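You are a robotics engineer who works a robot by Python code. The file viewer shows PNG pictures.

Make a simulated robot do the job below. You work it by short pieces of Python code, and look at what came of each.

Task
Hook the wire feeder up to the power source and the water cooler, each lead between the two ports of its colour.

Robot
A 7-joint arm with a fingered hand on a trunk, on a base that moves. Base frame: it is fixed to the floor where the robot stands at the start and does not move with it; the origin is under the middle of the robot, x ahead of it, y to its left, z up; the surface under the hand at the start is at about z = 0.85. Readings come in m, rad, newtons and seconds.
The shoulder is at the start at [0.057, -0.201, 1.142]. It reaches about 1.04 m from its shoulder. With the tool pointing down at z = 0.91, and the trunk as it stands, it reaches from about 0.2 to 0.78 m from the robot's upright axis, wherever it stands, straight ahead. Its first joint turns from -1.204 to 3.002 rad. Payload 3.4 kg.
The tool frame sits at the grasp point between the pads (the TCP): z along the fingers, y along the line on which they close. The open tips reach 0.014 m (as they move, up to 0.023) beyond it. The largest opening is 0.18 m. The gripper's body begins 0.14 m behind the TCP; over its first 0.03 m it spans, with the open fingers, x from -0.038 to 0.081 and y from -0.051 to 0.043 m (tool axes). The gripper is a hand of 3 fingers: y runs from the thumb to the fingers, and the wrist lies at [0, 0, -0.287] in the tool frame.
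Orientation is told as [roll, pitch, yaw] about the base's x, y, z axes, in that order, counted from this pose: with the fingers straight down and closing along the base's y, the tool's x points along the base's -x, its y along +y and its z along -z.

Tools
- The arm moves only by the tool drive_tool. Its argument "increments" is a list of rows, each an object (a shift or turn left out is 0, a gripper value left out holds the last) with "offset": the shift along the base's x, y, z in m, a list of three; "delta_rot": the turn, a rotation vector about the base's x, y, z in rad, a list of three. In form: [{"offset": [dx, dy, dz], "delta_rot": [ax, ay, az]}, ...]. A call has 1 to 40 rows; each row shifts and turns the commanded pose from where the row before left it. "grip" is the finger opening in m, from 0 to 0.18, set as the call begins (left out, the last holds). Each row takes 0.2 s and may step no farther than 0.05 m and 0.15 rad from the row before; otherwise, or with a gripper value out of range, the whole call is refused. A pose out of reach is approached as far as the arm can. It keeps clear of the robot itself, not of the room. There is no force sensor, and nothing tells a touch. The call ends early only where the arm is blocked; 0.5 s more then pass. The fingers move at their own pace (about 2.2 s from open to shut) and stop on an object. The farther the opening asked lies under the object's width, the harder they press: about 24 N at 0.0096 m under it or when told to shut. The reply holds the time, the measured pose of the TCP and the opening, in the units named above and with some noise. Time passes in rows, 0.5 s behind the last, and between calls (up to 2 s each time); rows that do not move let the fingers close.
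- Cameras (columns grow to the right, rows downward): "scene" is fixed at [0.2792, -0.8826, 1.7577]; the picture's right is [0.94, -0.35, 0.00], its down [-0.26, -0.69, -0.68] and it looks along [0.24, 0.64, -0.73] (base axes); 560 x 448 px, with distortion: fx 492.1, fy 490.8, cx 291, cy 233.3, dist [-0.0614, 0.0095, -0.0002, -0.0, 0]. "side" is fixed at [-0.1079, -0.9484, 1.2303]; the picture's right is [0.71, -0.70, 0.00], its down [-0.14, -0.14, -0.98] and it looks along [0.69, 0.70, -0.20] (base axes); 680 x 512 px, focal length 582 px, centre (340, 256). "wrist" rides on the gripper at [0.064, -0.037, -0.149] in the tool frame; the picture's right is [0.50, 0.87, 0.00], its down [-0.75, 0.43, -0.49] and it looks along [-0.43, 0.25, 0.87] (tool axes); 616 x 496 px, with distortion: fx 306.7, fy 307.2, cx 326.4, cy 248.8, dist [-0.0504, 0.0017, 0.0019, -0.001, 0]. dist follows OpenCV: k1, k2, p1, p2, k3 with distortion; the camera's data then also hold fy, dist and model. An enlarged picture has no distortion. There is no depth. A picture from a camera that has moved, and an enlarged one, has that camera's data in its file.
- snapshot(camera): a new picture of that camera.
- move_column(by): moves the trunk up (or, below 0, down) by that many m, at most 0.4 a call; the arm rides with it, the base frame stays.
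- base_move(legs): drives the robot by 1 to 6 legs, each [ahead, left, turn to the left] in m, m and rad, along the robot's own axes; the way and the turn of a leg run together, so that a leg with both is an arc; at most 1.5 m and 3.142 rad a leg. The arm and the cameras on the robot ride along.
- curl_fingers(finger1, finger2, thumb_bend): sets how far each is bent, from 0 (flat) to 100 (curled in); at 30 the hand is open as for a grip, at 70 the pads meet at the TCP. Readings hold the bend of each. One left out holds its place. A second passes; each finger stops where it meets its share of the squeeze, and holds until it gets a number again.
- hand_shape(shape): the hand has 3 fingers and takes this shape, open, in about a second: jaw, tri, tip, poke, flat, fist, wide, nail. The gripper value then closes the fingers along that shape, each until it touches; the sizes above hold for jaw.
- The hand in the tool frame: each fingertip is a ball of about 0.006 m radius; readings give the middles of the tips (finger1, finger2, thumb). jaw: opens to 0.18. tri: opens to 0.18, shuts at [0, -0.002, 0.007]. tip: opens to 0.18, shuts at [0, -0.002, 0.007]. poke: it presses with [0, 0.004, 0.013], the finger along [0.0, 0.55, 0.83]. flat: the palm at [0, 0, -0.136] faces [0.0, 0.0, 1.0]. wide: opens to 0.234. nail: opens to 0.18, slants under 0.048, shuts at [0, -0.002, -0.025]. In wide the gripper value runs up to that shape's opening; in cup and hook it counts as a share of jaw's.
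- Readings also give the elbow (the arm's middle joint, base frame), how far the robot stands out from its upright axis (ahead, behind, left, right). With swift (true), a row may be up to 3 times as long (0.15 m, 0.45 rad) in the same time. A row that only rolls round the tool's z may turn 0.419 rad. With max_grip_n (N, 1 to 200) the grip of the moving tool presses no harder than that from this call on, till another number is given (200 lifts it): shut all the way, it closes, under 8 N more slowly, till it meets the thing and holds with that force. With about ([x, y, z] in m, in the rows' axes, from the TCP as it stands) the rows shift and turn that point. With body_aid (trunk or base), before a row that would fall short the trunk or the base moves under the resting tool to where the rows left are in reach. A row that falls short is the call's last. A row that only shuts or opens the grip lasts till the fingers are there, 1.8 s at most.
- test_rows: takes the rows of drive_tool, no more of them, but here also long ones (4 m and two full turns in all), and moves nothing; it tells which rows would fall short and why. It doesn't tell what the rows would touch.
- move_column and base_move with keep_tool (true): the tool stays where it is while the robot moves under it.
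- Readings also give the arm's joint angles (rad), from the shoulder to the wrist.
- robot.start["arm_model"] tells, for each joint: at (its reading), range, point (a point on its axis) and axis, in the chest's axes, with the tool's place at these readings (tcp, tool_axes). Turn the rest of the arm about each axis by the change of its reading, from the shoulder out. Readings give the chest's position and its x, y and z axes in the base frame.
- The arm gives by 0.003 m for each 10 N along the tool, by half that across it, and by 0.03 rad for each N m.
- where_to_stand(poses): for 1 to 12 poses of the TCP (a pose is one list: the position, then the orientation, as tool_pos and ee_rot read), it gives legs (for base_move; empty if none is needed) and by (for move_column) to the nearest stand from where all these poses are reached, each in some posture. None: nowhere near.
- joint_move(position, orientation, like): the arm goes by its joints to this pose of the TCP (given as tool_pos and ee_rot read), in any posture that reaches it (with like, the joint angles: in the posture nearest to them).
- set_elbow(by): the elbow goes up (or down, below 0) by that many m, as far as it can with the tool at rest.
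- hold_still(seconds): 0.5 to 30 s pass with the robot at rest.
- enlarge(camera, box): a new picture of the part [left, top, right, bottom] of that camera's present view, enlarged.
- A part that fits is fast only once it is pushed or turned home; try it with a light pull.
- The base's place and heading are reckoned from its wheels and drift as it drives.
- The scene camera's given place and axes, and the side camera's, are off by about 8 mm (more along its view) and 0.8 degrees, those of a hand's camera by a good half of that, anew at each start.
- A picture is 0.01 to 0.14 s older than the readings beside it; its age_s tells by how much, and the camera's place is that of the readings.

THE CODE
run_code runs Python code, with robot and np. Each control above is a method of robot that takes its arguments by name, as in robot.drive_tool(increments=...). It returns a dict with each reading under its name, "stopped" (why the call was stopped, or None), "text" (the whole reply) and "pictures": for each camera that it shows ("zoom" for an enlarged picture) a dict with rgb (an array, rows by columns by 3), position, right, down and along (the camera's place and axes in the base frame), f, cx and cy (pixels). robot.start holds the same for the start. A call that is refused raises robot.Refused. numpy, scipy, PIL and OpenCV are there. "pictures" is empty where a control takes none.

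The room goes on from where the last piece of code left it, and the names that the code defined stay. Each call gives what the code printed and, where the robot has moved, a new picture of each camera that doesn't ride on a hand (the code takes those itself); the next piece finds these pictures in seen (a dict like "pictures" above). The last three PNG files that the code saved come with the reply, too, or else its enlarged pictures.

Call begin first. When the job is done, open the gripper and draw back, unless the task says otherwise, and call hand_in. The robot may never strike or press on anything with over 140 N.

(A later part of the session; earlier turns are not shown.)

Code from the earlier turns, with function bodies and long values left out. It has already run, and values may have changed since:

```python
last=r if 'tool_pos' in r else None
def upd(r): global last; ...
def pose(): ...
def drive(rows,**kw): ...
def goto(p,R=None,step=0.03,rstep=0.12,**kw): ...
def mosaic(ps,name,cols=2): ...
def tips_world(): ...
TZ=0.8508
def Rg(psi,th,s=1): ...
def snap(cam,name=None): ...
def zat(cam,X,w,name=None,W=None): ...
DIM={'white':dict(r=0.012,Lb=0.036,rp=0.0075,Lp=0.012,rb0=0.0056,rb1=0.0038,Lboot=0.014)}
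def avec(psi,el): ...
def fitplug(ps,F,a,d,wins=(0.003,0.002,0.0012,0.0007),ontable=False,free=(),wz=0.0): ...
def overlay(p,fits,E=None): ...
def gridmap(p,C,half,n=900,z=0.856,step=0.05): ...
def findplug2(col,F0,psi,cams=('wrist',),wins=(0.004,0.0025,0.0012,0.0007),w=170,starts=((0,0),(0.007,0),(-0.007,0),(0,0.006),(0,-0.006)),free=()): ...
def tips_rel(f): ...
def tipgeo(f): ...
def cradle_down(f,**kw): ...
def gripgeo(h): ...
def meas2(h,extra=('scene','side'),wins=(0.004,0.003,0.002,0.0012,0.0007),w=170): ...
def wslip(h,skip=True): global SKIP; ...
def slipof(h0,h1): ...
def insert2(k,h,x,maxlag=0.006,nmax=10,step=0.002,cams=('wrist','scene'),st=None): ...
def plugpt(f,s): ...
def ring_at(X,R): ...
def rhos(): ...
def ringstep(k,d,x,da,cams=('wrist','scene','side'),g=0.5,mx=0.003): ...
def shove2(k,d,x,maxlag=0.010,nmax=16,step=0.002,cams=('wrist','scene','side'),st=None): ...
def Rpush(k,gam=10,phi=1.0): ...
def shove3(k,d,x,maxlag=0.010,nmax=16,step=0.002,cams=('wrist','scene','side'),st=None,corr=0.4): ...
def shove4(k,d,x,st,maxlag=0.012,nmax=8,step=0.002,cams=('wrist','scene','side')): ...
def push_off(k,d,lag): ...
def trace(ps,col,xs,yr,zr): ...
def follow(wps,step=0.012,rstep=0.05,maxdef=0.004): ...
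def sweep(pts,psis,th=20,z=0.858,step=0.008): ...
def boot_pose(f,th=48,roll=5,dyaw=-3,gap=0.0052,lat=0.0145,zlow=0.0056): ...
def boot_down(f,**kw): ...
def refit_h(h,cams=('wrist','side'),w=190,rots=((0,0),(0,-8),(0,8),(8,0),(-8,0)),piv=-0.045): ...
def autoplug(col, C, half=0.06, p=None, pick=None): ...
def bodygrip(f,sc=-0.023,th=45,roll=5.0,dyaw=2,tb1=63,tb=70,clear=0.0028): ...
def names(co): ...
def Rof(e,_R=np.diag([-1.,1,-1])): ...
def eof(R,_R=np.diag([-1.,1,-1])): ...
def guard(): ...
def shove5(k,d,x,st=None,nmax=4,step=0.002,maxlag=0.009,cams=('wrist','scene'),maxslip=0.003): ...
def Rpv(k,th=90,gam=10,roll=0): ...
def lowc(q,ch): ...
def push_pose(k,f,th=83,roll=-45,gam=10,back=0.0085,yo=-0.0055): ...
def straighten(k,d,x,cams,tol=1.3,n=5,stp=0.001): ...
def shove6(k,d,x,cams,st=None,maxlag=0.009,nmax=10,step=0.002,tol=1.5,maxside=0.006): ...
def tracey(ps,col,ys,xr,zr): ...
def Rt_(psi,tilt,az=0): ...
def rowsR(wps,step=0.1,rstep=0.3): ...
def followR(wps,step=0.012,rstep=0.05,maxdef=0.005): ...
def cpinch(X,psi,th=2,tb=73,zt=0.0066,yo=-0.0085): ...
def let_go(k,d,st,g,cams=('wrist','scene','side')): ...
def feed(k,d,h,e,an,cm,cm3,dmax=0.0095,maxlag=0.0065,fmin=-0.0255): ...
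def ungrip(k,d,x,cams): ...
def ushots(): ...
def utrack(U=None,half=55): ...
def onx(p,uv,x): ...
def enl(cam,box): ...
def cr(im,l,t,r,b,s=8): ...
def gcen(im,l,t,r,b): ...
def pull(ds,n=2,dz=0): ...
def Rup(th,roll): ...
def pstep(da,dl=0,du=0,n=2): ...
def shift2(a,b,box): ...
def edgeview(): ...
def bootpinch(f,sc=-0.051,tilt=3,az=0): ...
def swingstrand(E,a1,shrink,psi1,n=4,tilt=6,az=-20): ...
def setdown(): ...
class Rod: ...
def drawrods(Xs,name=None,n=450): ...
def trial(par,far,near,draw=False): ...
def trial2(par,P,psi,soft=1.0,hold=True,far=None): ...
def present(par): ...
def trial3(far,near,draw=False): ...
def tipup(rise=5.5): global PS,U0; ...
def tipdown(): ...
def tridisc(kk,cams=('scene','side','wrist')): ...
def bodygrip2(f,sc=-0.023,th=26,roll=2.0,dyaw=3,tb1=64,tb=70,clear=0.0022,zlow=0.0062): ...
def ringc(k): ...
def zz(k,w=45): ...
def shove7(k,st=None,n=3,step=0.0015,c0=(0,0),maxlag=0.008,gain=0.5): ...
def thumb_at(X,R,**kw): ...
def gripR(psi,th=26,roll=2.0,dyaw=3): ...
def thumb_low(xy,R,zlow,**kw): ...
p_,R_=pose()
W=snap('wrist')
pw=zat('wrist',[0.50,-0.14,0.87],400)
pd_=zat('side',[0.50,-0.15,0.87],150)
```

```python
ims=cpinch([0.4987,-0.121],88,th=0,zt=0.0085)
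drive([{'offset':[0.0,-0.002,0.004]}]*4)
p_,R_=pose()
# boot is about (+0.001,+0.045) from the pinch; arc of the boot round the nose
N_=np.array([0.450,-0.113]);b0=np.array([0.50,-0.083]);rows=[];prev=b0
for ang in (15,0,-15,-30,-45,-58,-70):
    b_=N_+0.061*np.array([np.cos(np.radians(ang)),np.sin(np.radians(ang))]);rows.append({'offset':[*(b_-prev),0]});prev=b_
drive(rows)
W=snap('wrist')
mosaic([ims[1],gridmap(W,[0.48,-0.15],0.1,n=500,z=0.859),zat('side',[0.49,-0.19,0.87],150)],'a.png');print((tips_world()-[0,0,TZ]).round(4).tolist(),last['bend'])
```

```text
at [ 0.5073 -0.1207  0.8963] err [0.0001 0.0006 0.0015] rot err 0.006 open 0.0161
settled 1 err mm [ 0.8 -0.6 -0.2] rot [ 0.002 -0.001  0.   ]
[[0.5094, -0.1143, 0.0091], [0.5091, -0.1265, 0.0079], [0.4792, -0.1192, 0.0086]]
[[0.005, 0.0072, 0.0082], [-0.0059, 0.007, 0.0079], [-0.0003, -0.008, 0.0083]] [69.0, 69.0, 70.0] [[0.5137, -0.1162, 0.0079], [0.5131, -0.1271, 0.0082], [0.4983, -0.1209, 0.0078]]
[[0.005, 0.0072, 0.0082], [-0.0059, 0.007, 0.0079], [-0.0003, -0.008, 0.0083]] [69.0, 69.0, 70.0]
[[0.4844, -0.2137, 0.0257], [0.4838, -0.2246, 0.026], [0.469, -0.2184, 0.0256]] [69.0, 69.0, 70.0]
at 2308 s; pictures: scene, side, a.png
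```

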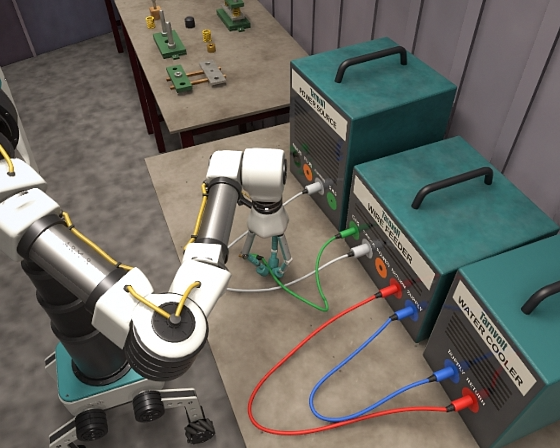

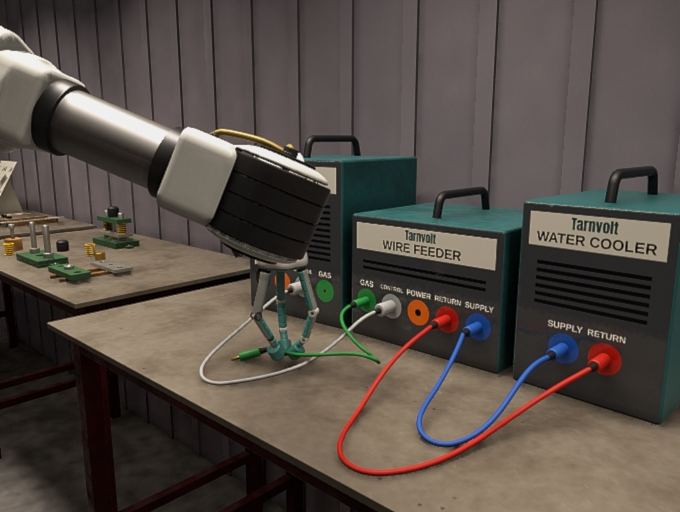

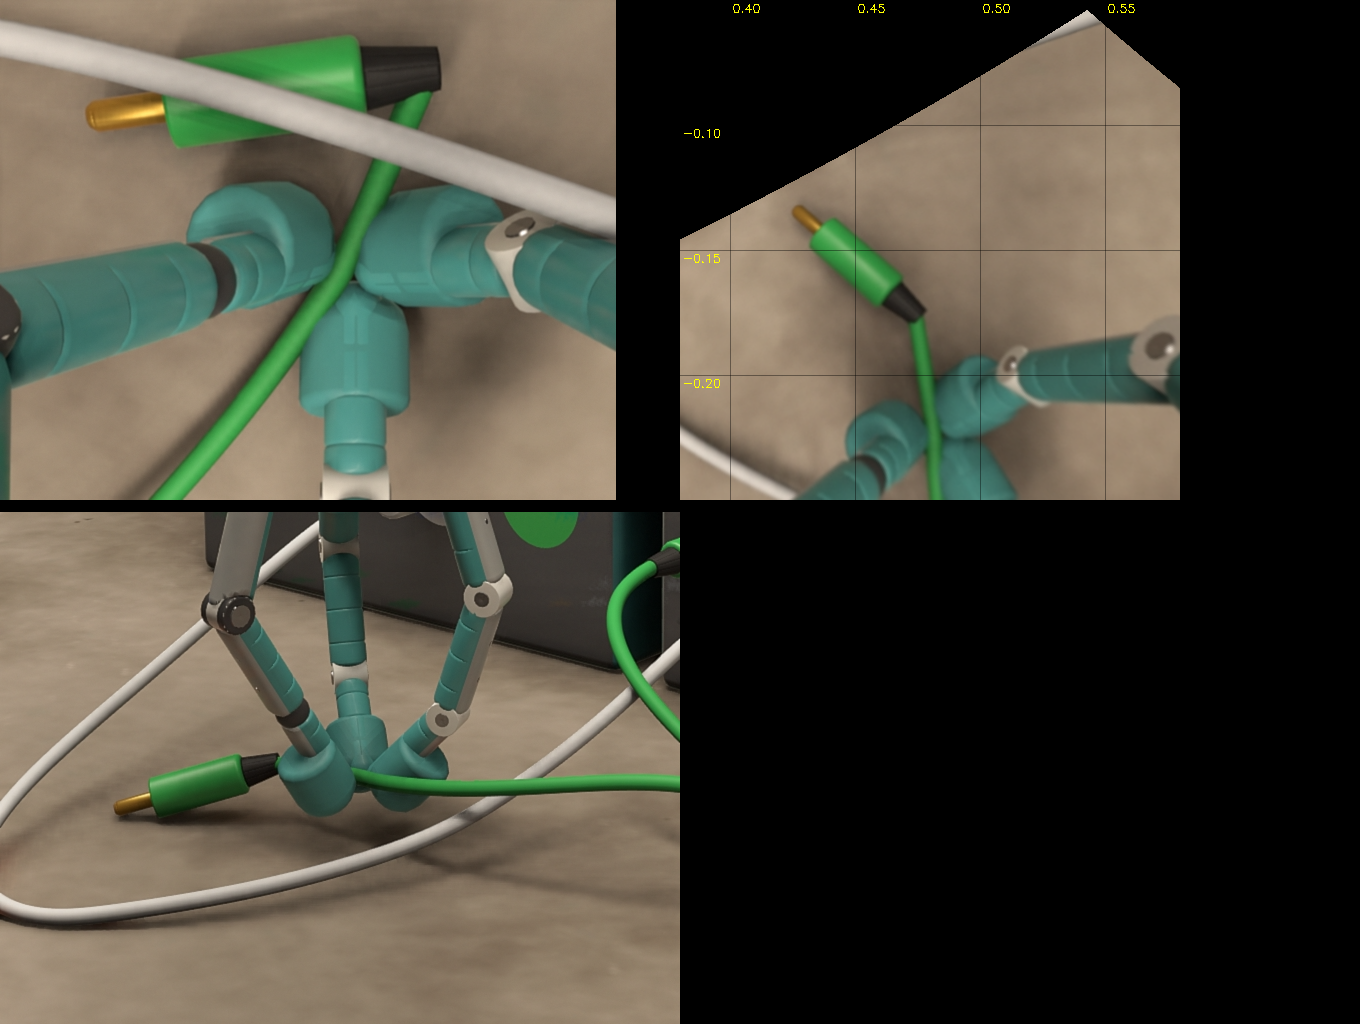

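```python
drive([{'offset':[0,0,-0.0045]}]*3)
drive([{'offset':[0.005,0.0055,0]}]*6)
f,o=findplug2('green',[0.466,-0.110],139,cams=('wrist',))
i0=gridmap(snap('wrist'),[0.48,-0.14],0.1,n=500,z=0.859)
N_=(f['F']+0.0145*f['a'])[:2];b0=(f['F']-0.049*f['a'])[:2];print(N_,b0,sum(f['n']))
if sum(f['n'])>150:
    L_=0.057;b1=N_-L_*f['a'][:2]
    drive([{'offset':[*((b1-b0)/4),0.0068]}]*4);rows=[];prev=b1
    for ang in np.linspace(f['psi'],93,4)[1:]:
        b_=N_-L_*np.array([np.cos(np.radians(ang)),np.sin(np.radians(ang))]);rows.append({'offset':[*(b_-prev),0]});prev=b_
    drive(rows)
W=snap('wrist')
mosaic([i0,gridmap(W,[0.48,-0.14],0.1,n=500,z=0.859),zat('side',[0.49,-0.19,0.87],150)],'a.png');print((tips_world()-[0,0,TZ]).round(4).tolist(),last['bend'])
```

```text
F [ 0.4663 -0.1074  0.8584] psi 137.7 el -0.0 n [192] med 0.06 {'r': 0.0076, 'Lb': 0.0361, 'rp': 0.0028, 'Lp': 0.0155, 'rb0': 0.0056, 'rb1': 0.004, 'Lboot': 0.0128, 'id': 4.0}
[ 0.4556 -0.0976] [ 0.5026 -0.1403] 192
[[0.4732, -0.1951, 0.038], [0.4742, -0.2058, 0.0383], [0.4578, -0.1999, 0.0378]] [69.0, 69.0, 70.0]
at 2313 s; pictures: scene, side, a.png
```

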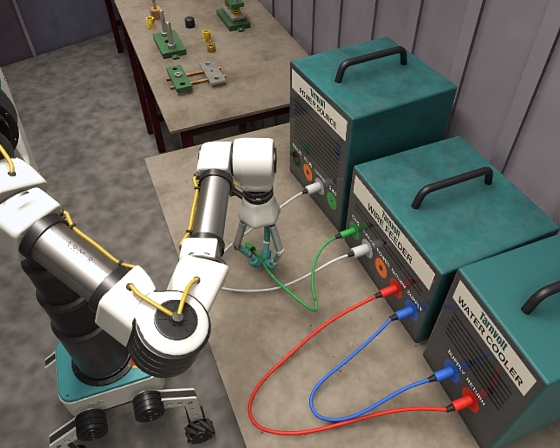

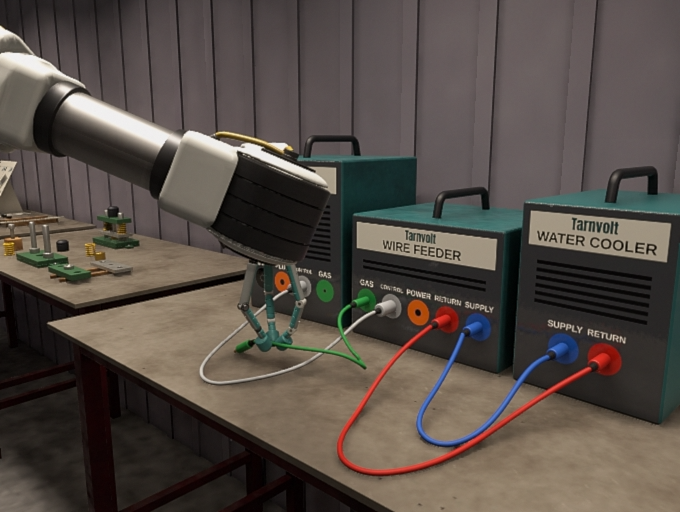

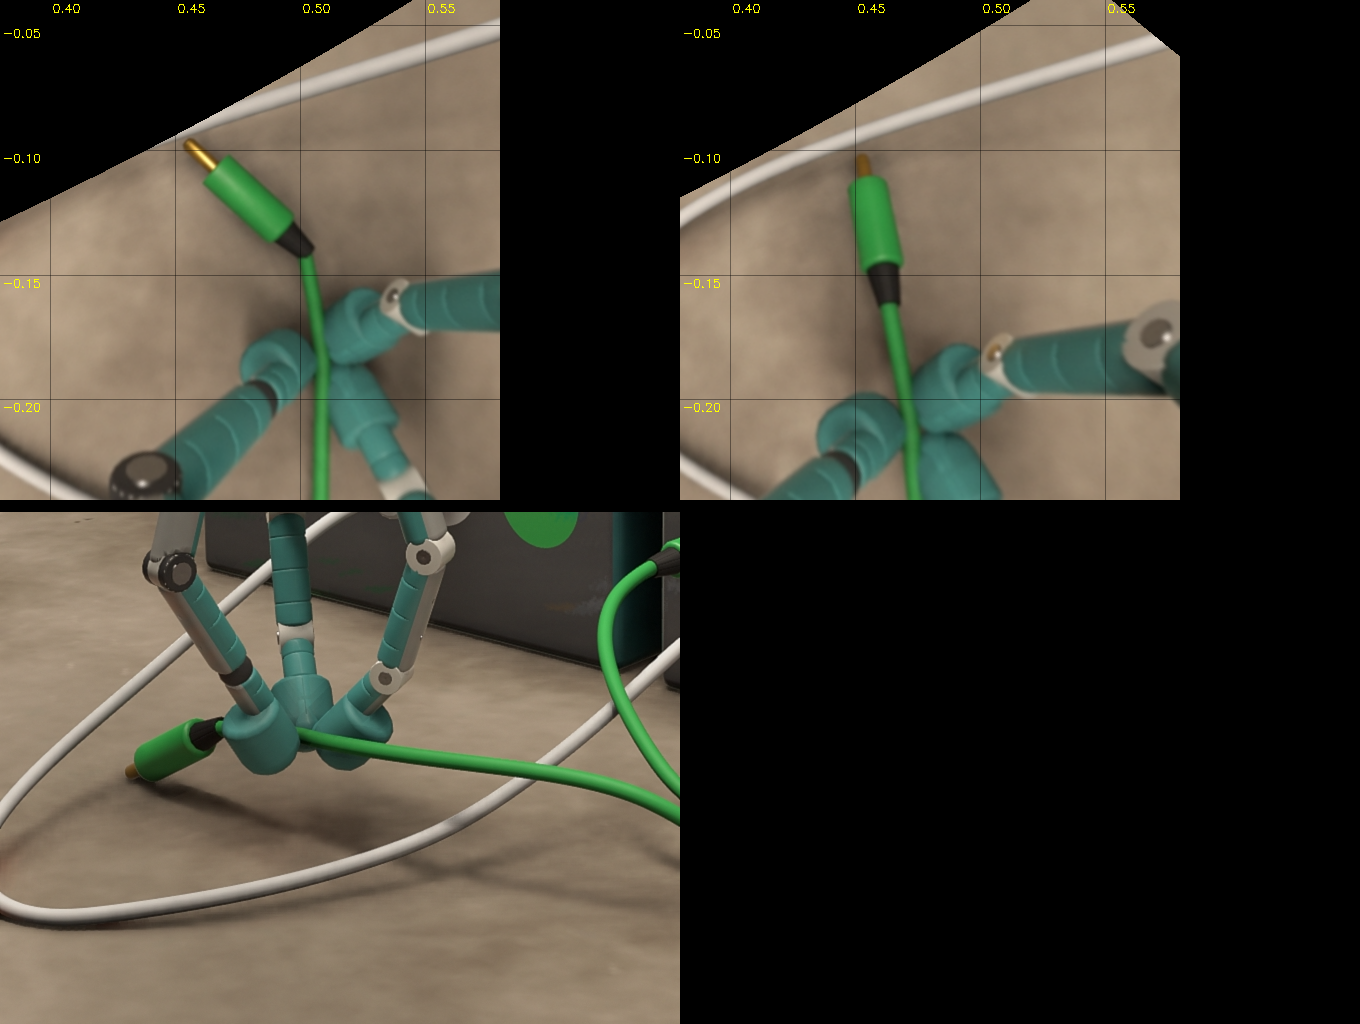

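```python
drive([{'offset':[-0.0003,-0.0008,-0.0066]}]*4)
f,o=findplug2('green',[0.454,-0.110],95,cams=('wrist',))
drive([{'offset':[0.0055,0.0006,0]}]*7)
f,o=findplug2('green',f['F']+[0.039,0.004,0],f['psi'],cams=('wrist',))
ims=[gridmap(snap('wrist'),[0.49,-0.14],0.09,n=450,z=0.859)];print((tips_world()-[0,0,TZ]).round(4).tolist())
for tb in (67,60):
    upd(robot.curl_fingers(thumb_bend=tb));ims.append(gridmap(snap('wrist'),[0.49,-0.14],0.09,n=450,z=0.859))
drive([{'offset':[0.003,0.0,0]}]*2);upd(robot.hold_still(seconds=1.0));ims.append(gridmap(snap('wrist'),[0.49,-0.14],0.09,n=450,z=0.859))
mosaic(ims,'a.png')
```

```text
F [ 0.4545 -0.1096  0.8584] psi 92.4 el -0.0 n [204] med 0.04 {'r': 0.0076, 'Lb': 0.0361, 'rp': 0.0028, 'Lp': 0.0155, 'rb0': 0.0056, 'rb1': 0.004, 'Lboot': 0.0128, 'id': 4.0}
F [ 0.4942 -0.105   0.8584] psi 91.3 el -0.0 n [205] med 0.01 {'r': 0.0076, 'Lb': 0.0361, 'rp': 0.0028, 'Lp': 0.0155, 'rb0': 0.0056, 'rb1': 0.004, 'Lboot': 0.0128, 'id': 4.0}
[[0.5098, -0.1918, 0.0095], [0.5091, -0.2023, 0.0096], [0.4944, -0.1966, 0.0094]]
at 2320 s; pictures: scene, side, a.png
```

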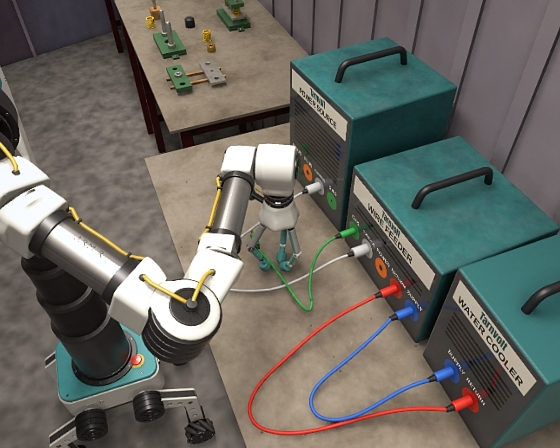

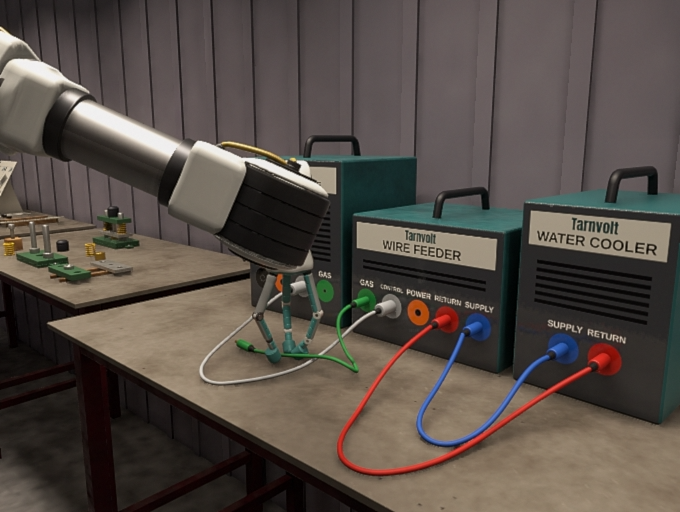

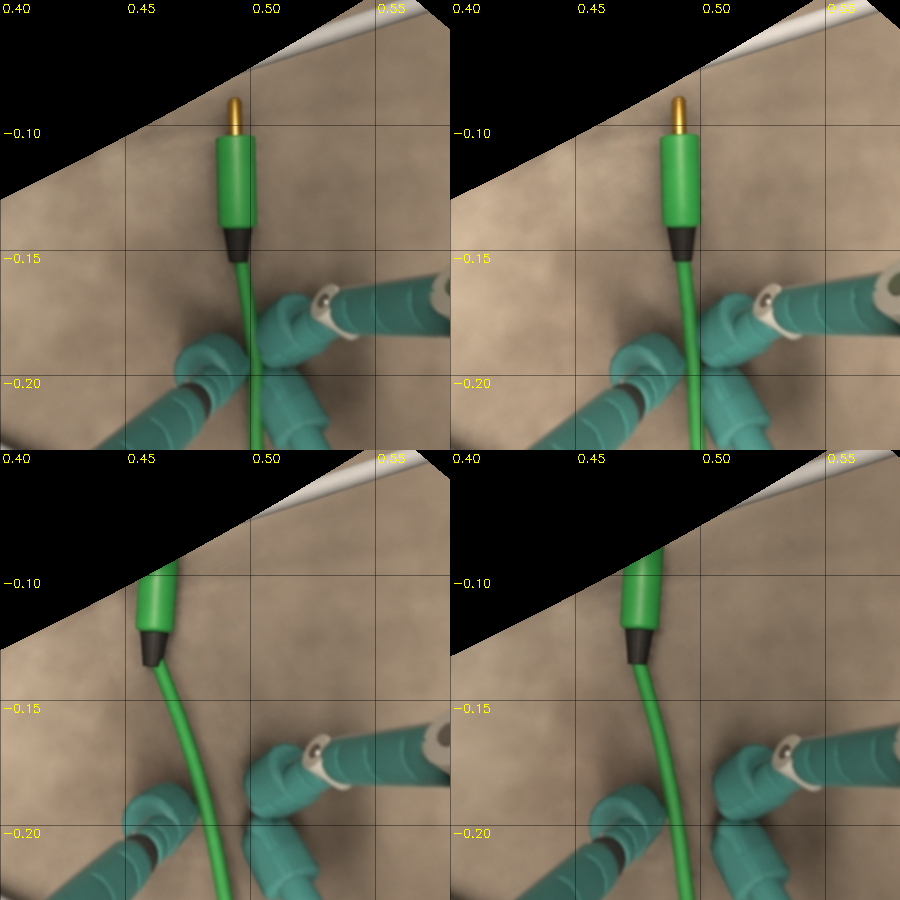

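```python
tw=tips_world()[2];Rq=gripR(87)
thumb_low([tw[0]+0.016,tw[1]],Rq,0.0085,step=0.005,rstep=0.05)
ims=[];fs=None
def findg(F0,psi):
    best=None
    for s_ in (0,0.012,0.024):
        for dl_ in (0,0.008,-0.008):
            try:
                a_=avec(np.radians(psi),0);F_=np.array([F0[0],F0[1],TZ+0.0078])+s_*a_+dl_*np.array([-a_[1],a_[0],0])
                if best is None and s_==0 and dl_==0: ps_=[zat('wrist',F_-0.008*a_,260)]
                f_=fitplug(ps_,F_,a_,DIM['green'],ontable=True,wins=(0.004,0.0025,0.0012,0.0007))
            except Exception as ex: continue
            if best is None or sum(f_['n'])>sum(best['n']): best=f_
            if best['n'][0]>175: break
        if best is not None and best['n'][0]>175: break
    print('F',best['F'].round(4),'psi %.1f'%best['psi'],best['n'],'tips',tips_rel(best))
    return best,overlay(ps_[0],[best],best['E'][0])
f,o=findg([0.50,-0.086],87);ims.append(o)
tw=tips_world()[2]
thumb_low([tw[0]-0.003,tw[1]+0.03],Rq,0.0085,step=0.006)
f,o=findg(f['F'],f['psi']);ims.append(o)
mosaic(ims+[snap('wrist'),zat('side',[0.50,-0.13,0.87],150)],'a.png')
```

```text
at [ 0.5249 -0.199   0.8696] err [ 0.     -0.0002  0.001 ] rot err 0.003 open 0.0179
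F [ 0.5059 -0.0819  0.8584] psi 86.3 [223] tips [[-107.8, -29.0, 8.0], [-117.4, -31.0, 1.9], [-113.9, 2.0, 3.3]]
at [ 0.5206 -0.1686  0.8698] err [-0.0013  0.0003  0.0012] rot err 0.009 open 0.0179
F [ 0.5059 -0.0819  0.8584] psi 86.3 [0] tips [[-77.7, -22.7, 8.3], [-87.7, -23.8, 1.2], [-84.1, 8.2, 3.2]]
at 2326 s; pictures: scene, side, a.png
```

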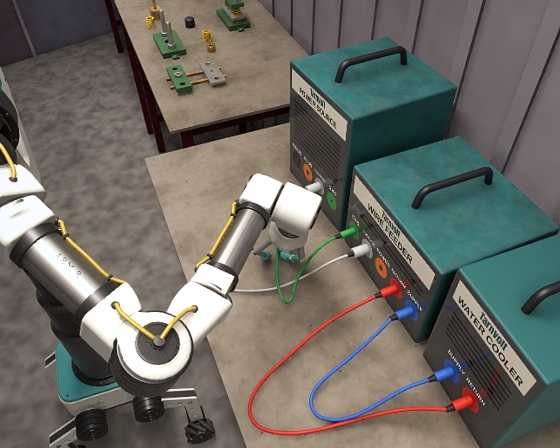

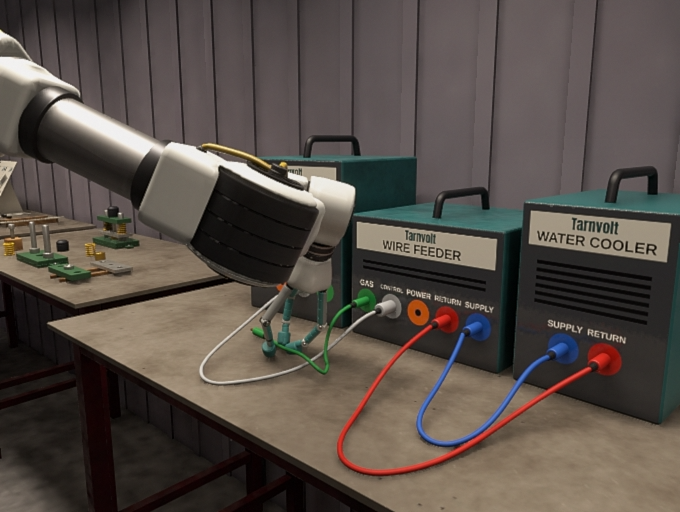

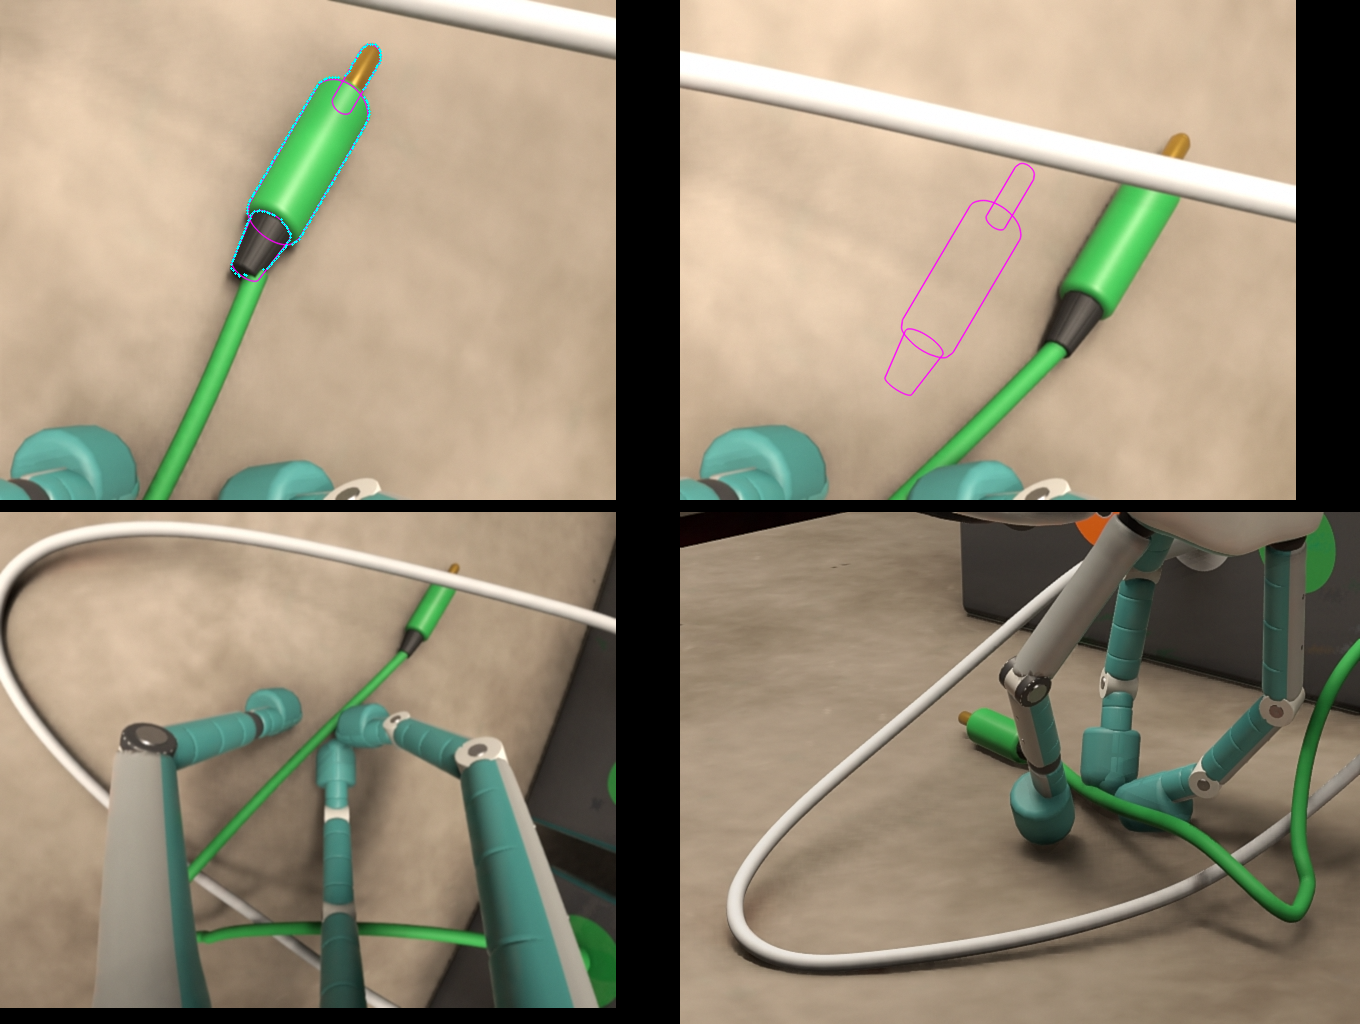

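```python
ims=[]
f,o=findg([0.541,-0.066],86);ims.append(o)
drive([{'offset':[0.0012,0.007,0]}]*5)
f,o=findg(f['F']-[0.008,0,0],f['psi']);ims.append(o)
mosaic(ims+[snap('wrist'),zat('side',[0.52,-0.11,0.87],150)],'a.png');print((tips_world()-[0,0,TZ]).round(4).tolist())
```

```text
F [ 0.54   -0.0501  0.8584] psi 86.1 [194] tips [[-111.7, 9.0, 8.3], [-121.6, 7.9, 1.2], [-118.1, 39.8, 3.2]]
F [ 0.5488 -0.0269  0.8584] psi 90.4 [71] tips [[-99.4, 19.0, 6.5], [-109.5, 18.6, -0.5], [-103.6, 50.2, 1.6]]
[[0.5305, -0.1265, 0.0141], [0.5309, -0.1365, 0.0071], [0.4993, -0.1309, 0.0092]]
at 2327 s; pictures: scene, side, a.png
```

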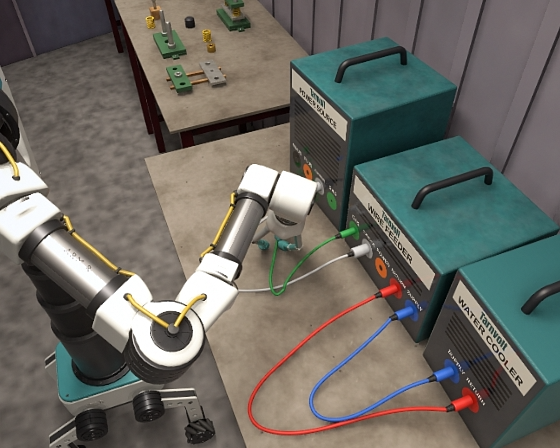

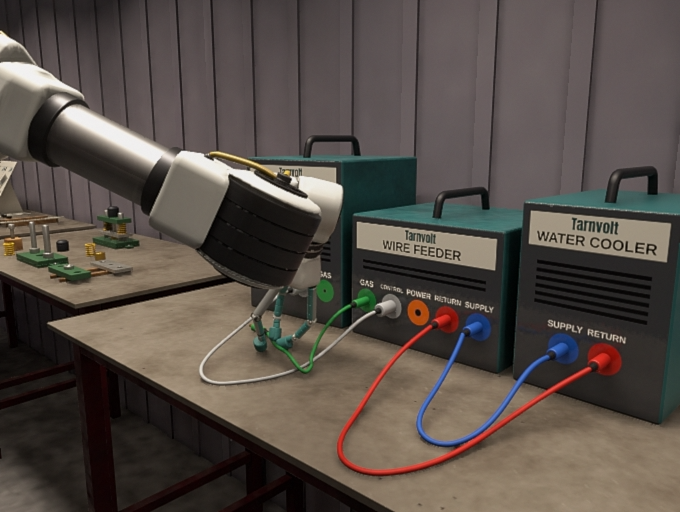

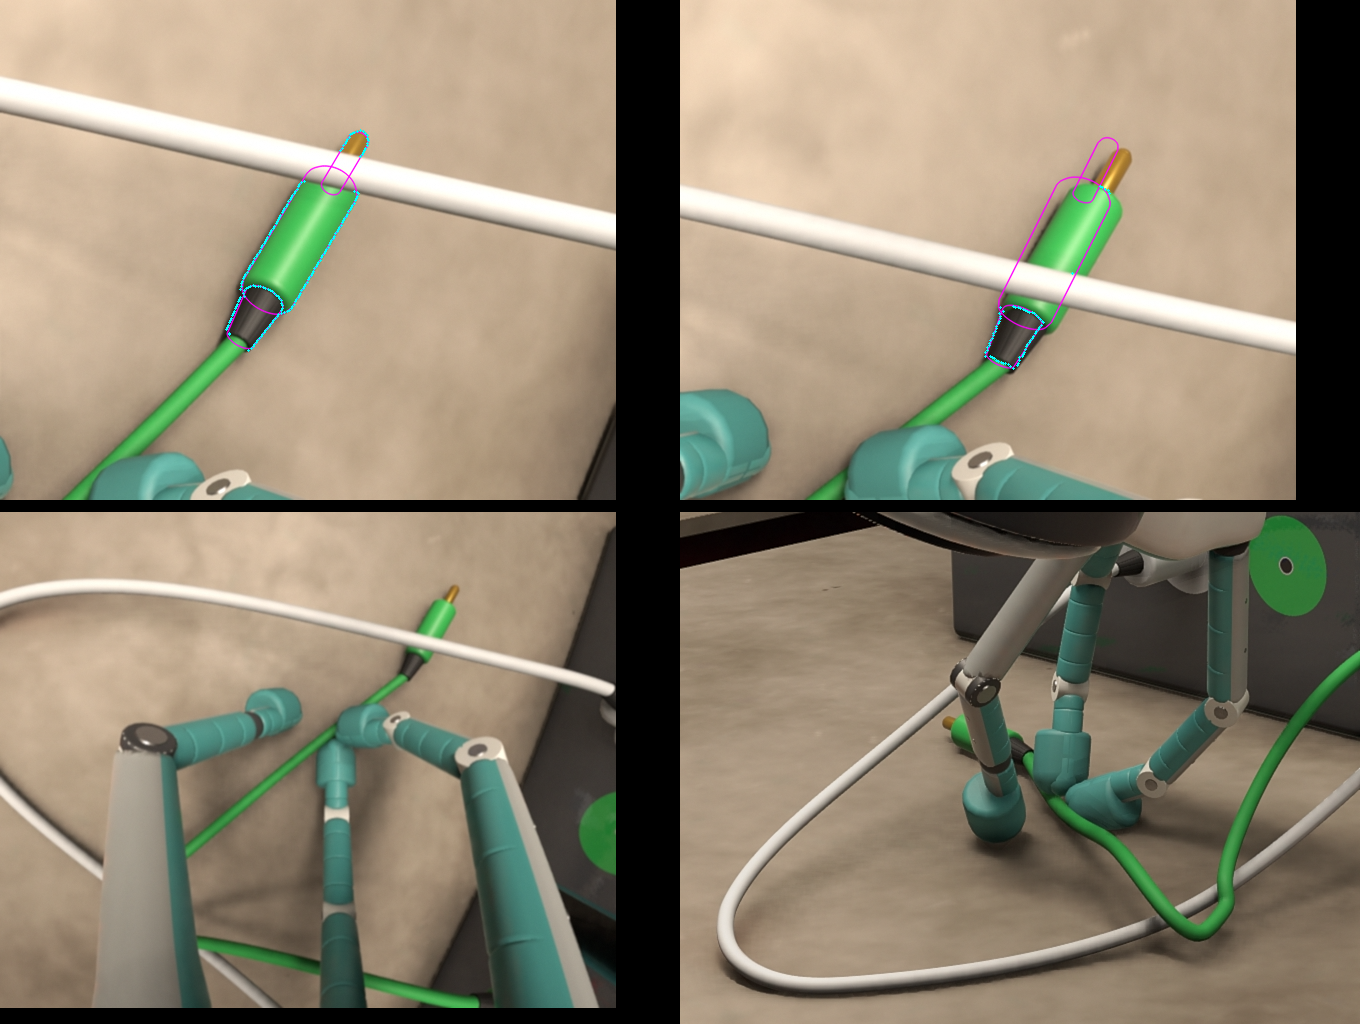

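```python
tw=tips_world();m_=tw[:2].mean(0);Rn=Rg(68,0);ftm=np.array(last['fingertips'])[:2].mean(0)
goto(np.array([m_[0]+0.002,m_[1],TZ+0.0082])-Rn@ftm,Rn,step=0.005,rstep=0.06)
i0=zat('wrist',tips_world().mean(0),240);print((tips_world()-[0,0,TZ]).round(4).tolist())
upd(robot.curl_fingers(thumb_bend=73));drive([{'offset':[0,0,0.001]}]);upd(robot.curl_fingers(thumb_bend=73));print(last['fingertips'],last['bend'])
p_,R_=pose()
goto([0.505,-0.195,p_[2]+0.016],Rg(84,0),step=0.008,rstep=0.06)
mosaic([i0,zat('wrist',tips_world().mean(0),240),gridmap(snap('wrist'),[0.51,-0.14],0.1,n=500,z=0.859),zat('side',[0.50,-0.17,0.87],150)],'a.png');print(last['fingertips'],last['bend'])
```

```text
at [ 0.529  -0.1305  0.8664] err [-0.0013 -0.0006  0.0001] rot err 0.007 open 0.0178
[[0.5337, -0.1264, 0.0093], [0.5292, -0.1377, 0.0073], [0.5026, -0.1195, 0.0078]]
[[0.0064, 0.006, 0.0083], [-0.0058, 0.0066, 0.0078], [-0.0003, -0.0046, 0.0063]] [69.0, 69.0, 71.0]
at [ 0.5037 -0.1934  0.8843] err [-0.0013  0.0016  0.0007] rot err 0.003 open 0.0002
[[0.0061, 0.0044, 0.0084], [-0.0074, 0.0048, 0.0083], [0.0001, -0.0031, 0.0053]] [69.0, 69.0, 72.0]
at 2335 s; pictures: scene, side, a.png
```

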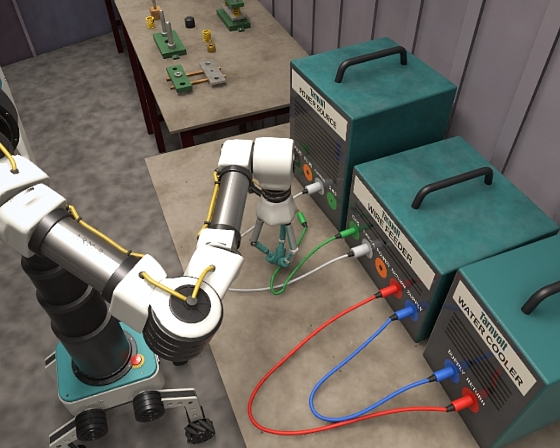

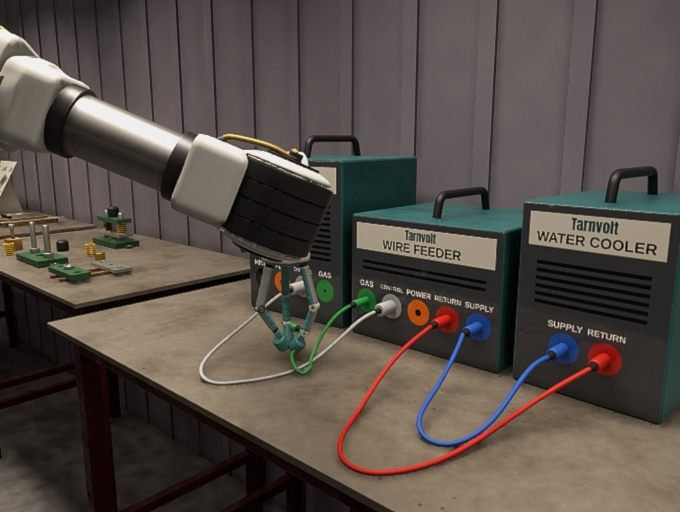

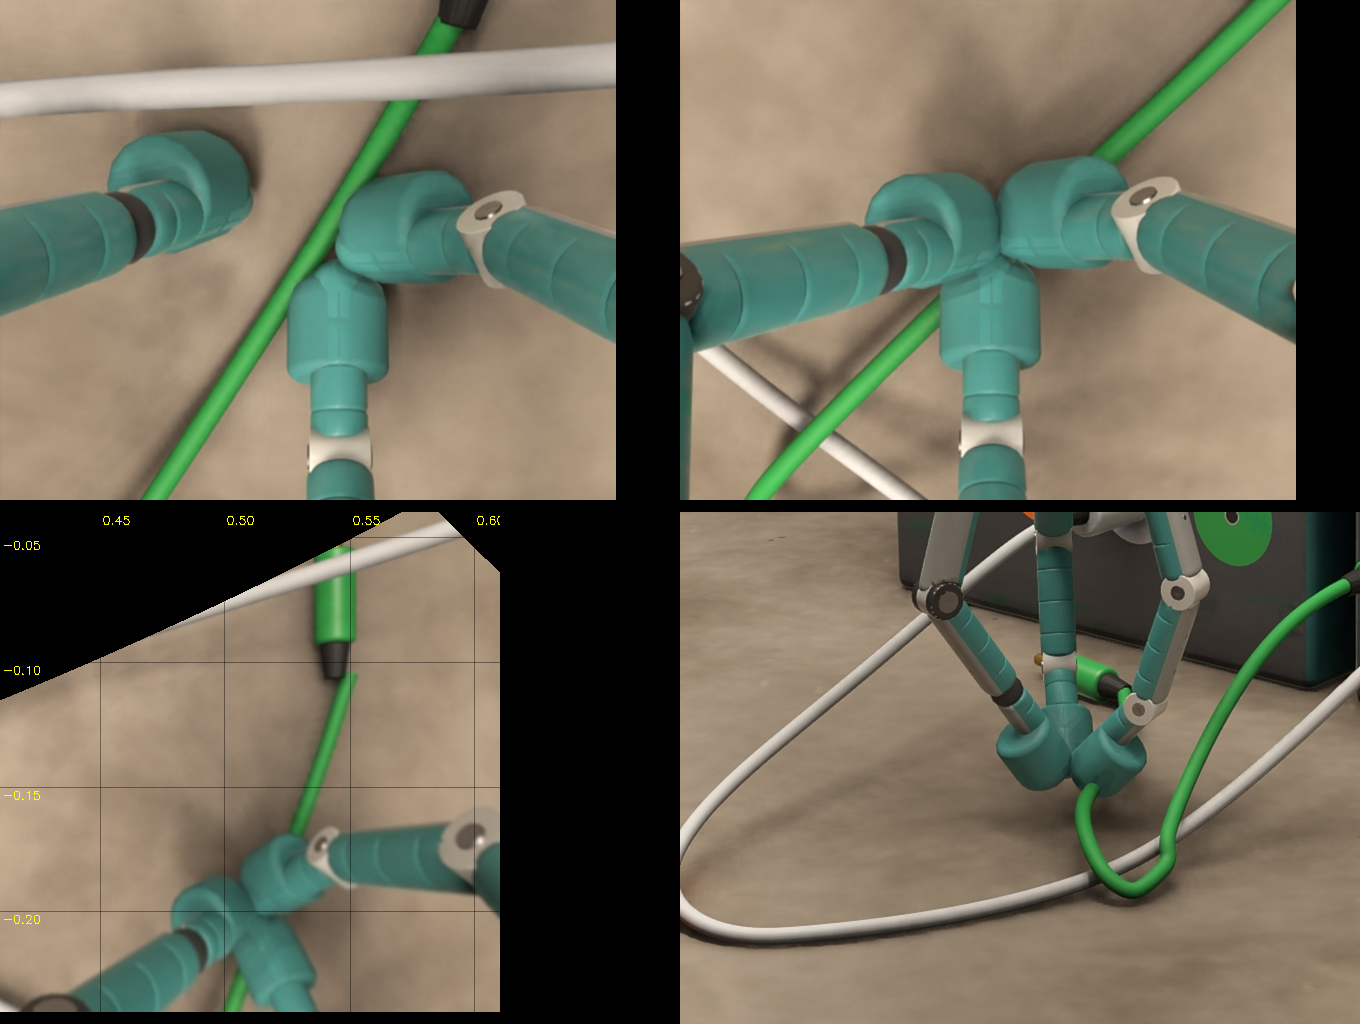

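```python
drive([{'offset':[0.004,0.008,0.01]}]*5);upd(robot.curl_fingers(thumb_bend=61));upd(robot.hold_still(seconds=1.5))
W=snap('wrist');pw=zat('wrist',[0.54,-0.14,0.87],400);pd_=zat('side',[0.54,-0.15,0.87],150);ps_=zat('scene',[0.54,-0.15,0.87],110)
tr=tracey([pw,pd_],'green',np.arange(-0.12,-0.2,-0.015),(0.48,0.61),(0.852,0.885))
mosaic([gridmap(W,[0.54,-0.12],0.1,n=500,z=0.859),pd_,W,ps_],'a.png')
```

```text
[ 0.595  -0.12    0.8565] h 5.7 0.52
[ 0.561 -0.135  0.885] h 34.2 0.56
[ 0.567 -0.15   0.86 ] h 9.2 -0.26
[ 0.5315 -0.165   0.885 ] h 34.2 -0.66
[ 0.5325 -0.18    0.8655] h 14.7 0.41
[ 0.5165 -0.195   0.8705] h 19.7 0.51
at 2339 s; pictures: scene, side, a.png
```

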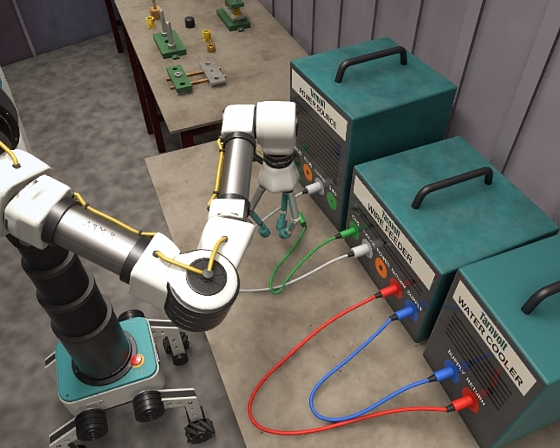

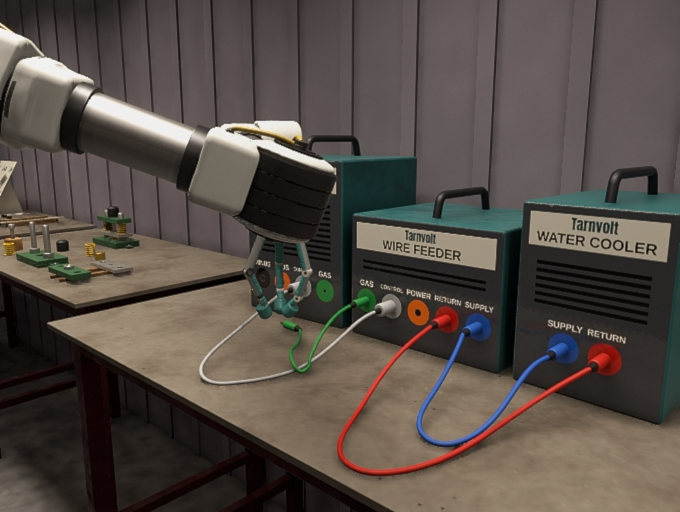

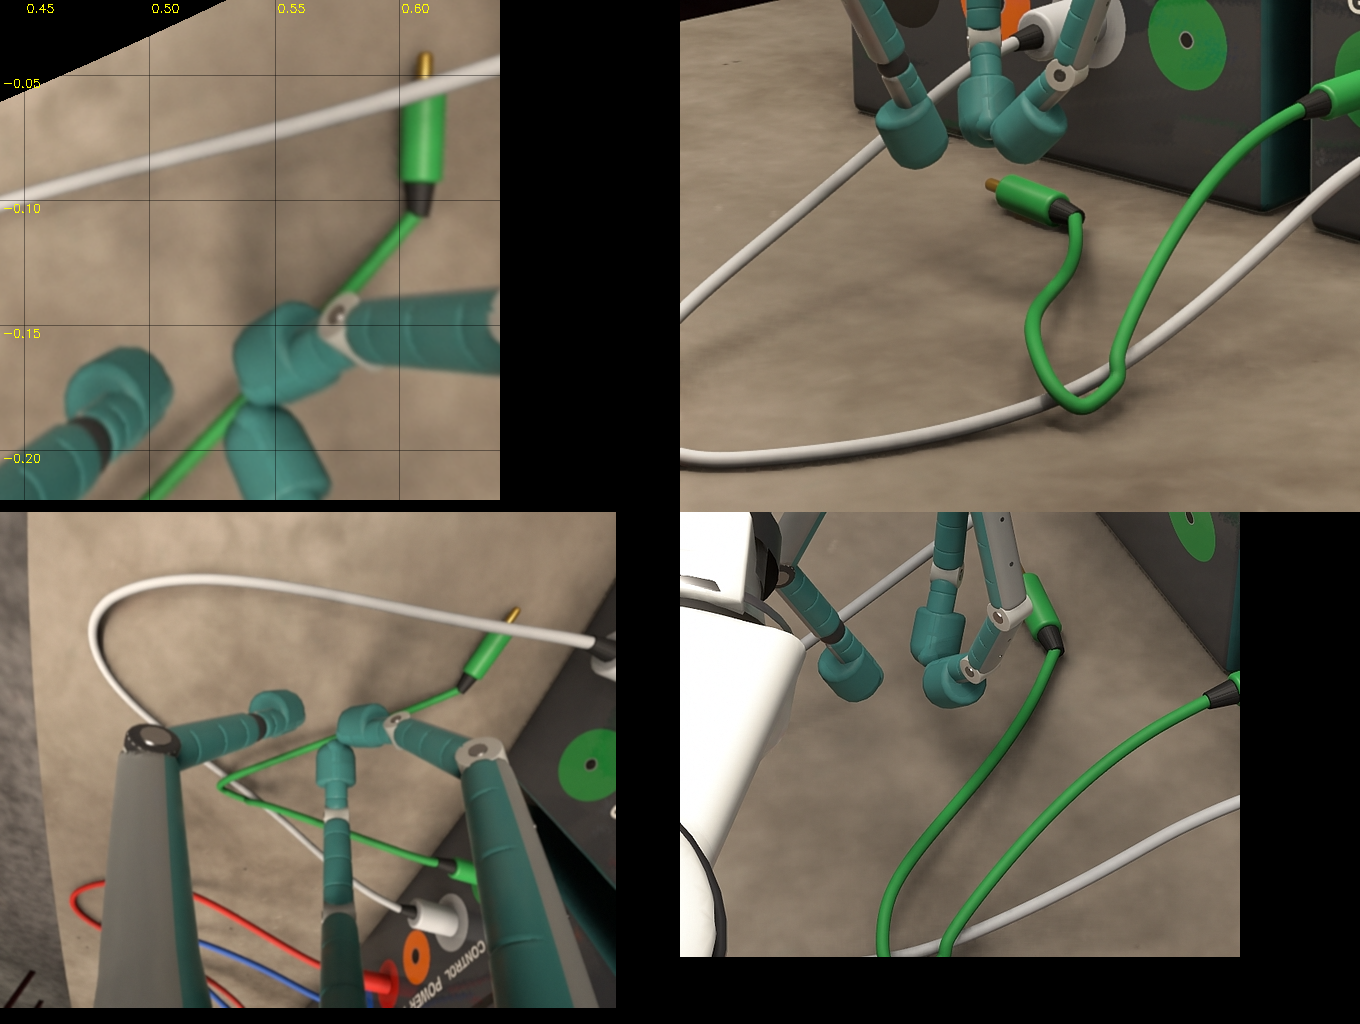

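```python
tr=trace([pw,ps_,pd_],'green',[0.59,0.58,0.57,0.56],(-0.17,-0.11),(0.852,0.875))
ims=cpinch([0.5775,-0.1385],47,th=0,zt=0.0072)
drive([{'offset':[-0.003,-0.003,0.004]}]*4);print(last['fingertips'],last['bend'])
mosaic(ims+[zat('wrist',tips_world().mean(0),240),zat('side',[0.56,-0.15,0.87],150)],'a.png')
```

```text
[ 0.59  -0.125  0.857] 18.1
[ 0.58  -0.136  0.856] 15.4
[ 0.57  -0.145  0.856] 14.0
[ 0.56  -0.155  0.859] 9.4
at [ 0.5853 -0.1448  0.894 ] err [ 0.0016 -0.0005  0.0005] rot err 0.004 open 0.0157
settled 1 err mm [1.7 1.4 1.4] rot [ 0.002 -0.004 -0.002]
[[0.5883, -0.1437, 0.0062], [0.581, -0.1519, 0.0062], [0.5621, -0.1271, 0.0062]]
[[0.0063, 0.0049, 0.0078], [-0.0058, 0.0066, 0.0078], [0.0003, -0.0099, 0.0078]] [70.0, 69.0, 69.0] [[0.5903, -0.144, 0.0059], [0.5834, -0.1541, 0.0059], [0.5754, -0.1384, 0.0059]]
[[0.0057, 0.0074, 0.0078], [-0.005, 0.0071, 0.0081], [-0.0001, -0.0075, 0.0078]] [69.0, 69.0, 70.0]
[[0.0057, 0.0074, 0.0078], [-0.005, 0.0071, 0.0081], [-0.0001, -0.0075, 0.0078]] [69.0, 69.0, 70.0]
at 2350 s; pictures: scene, side, a.png
```

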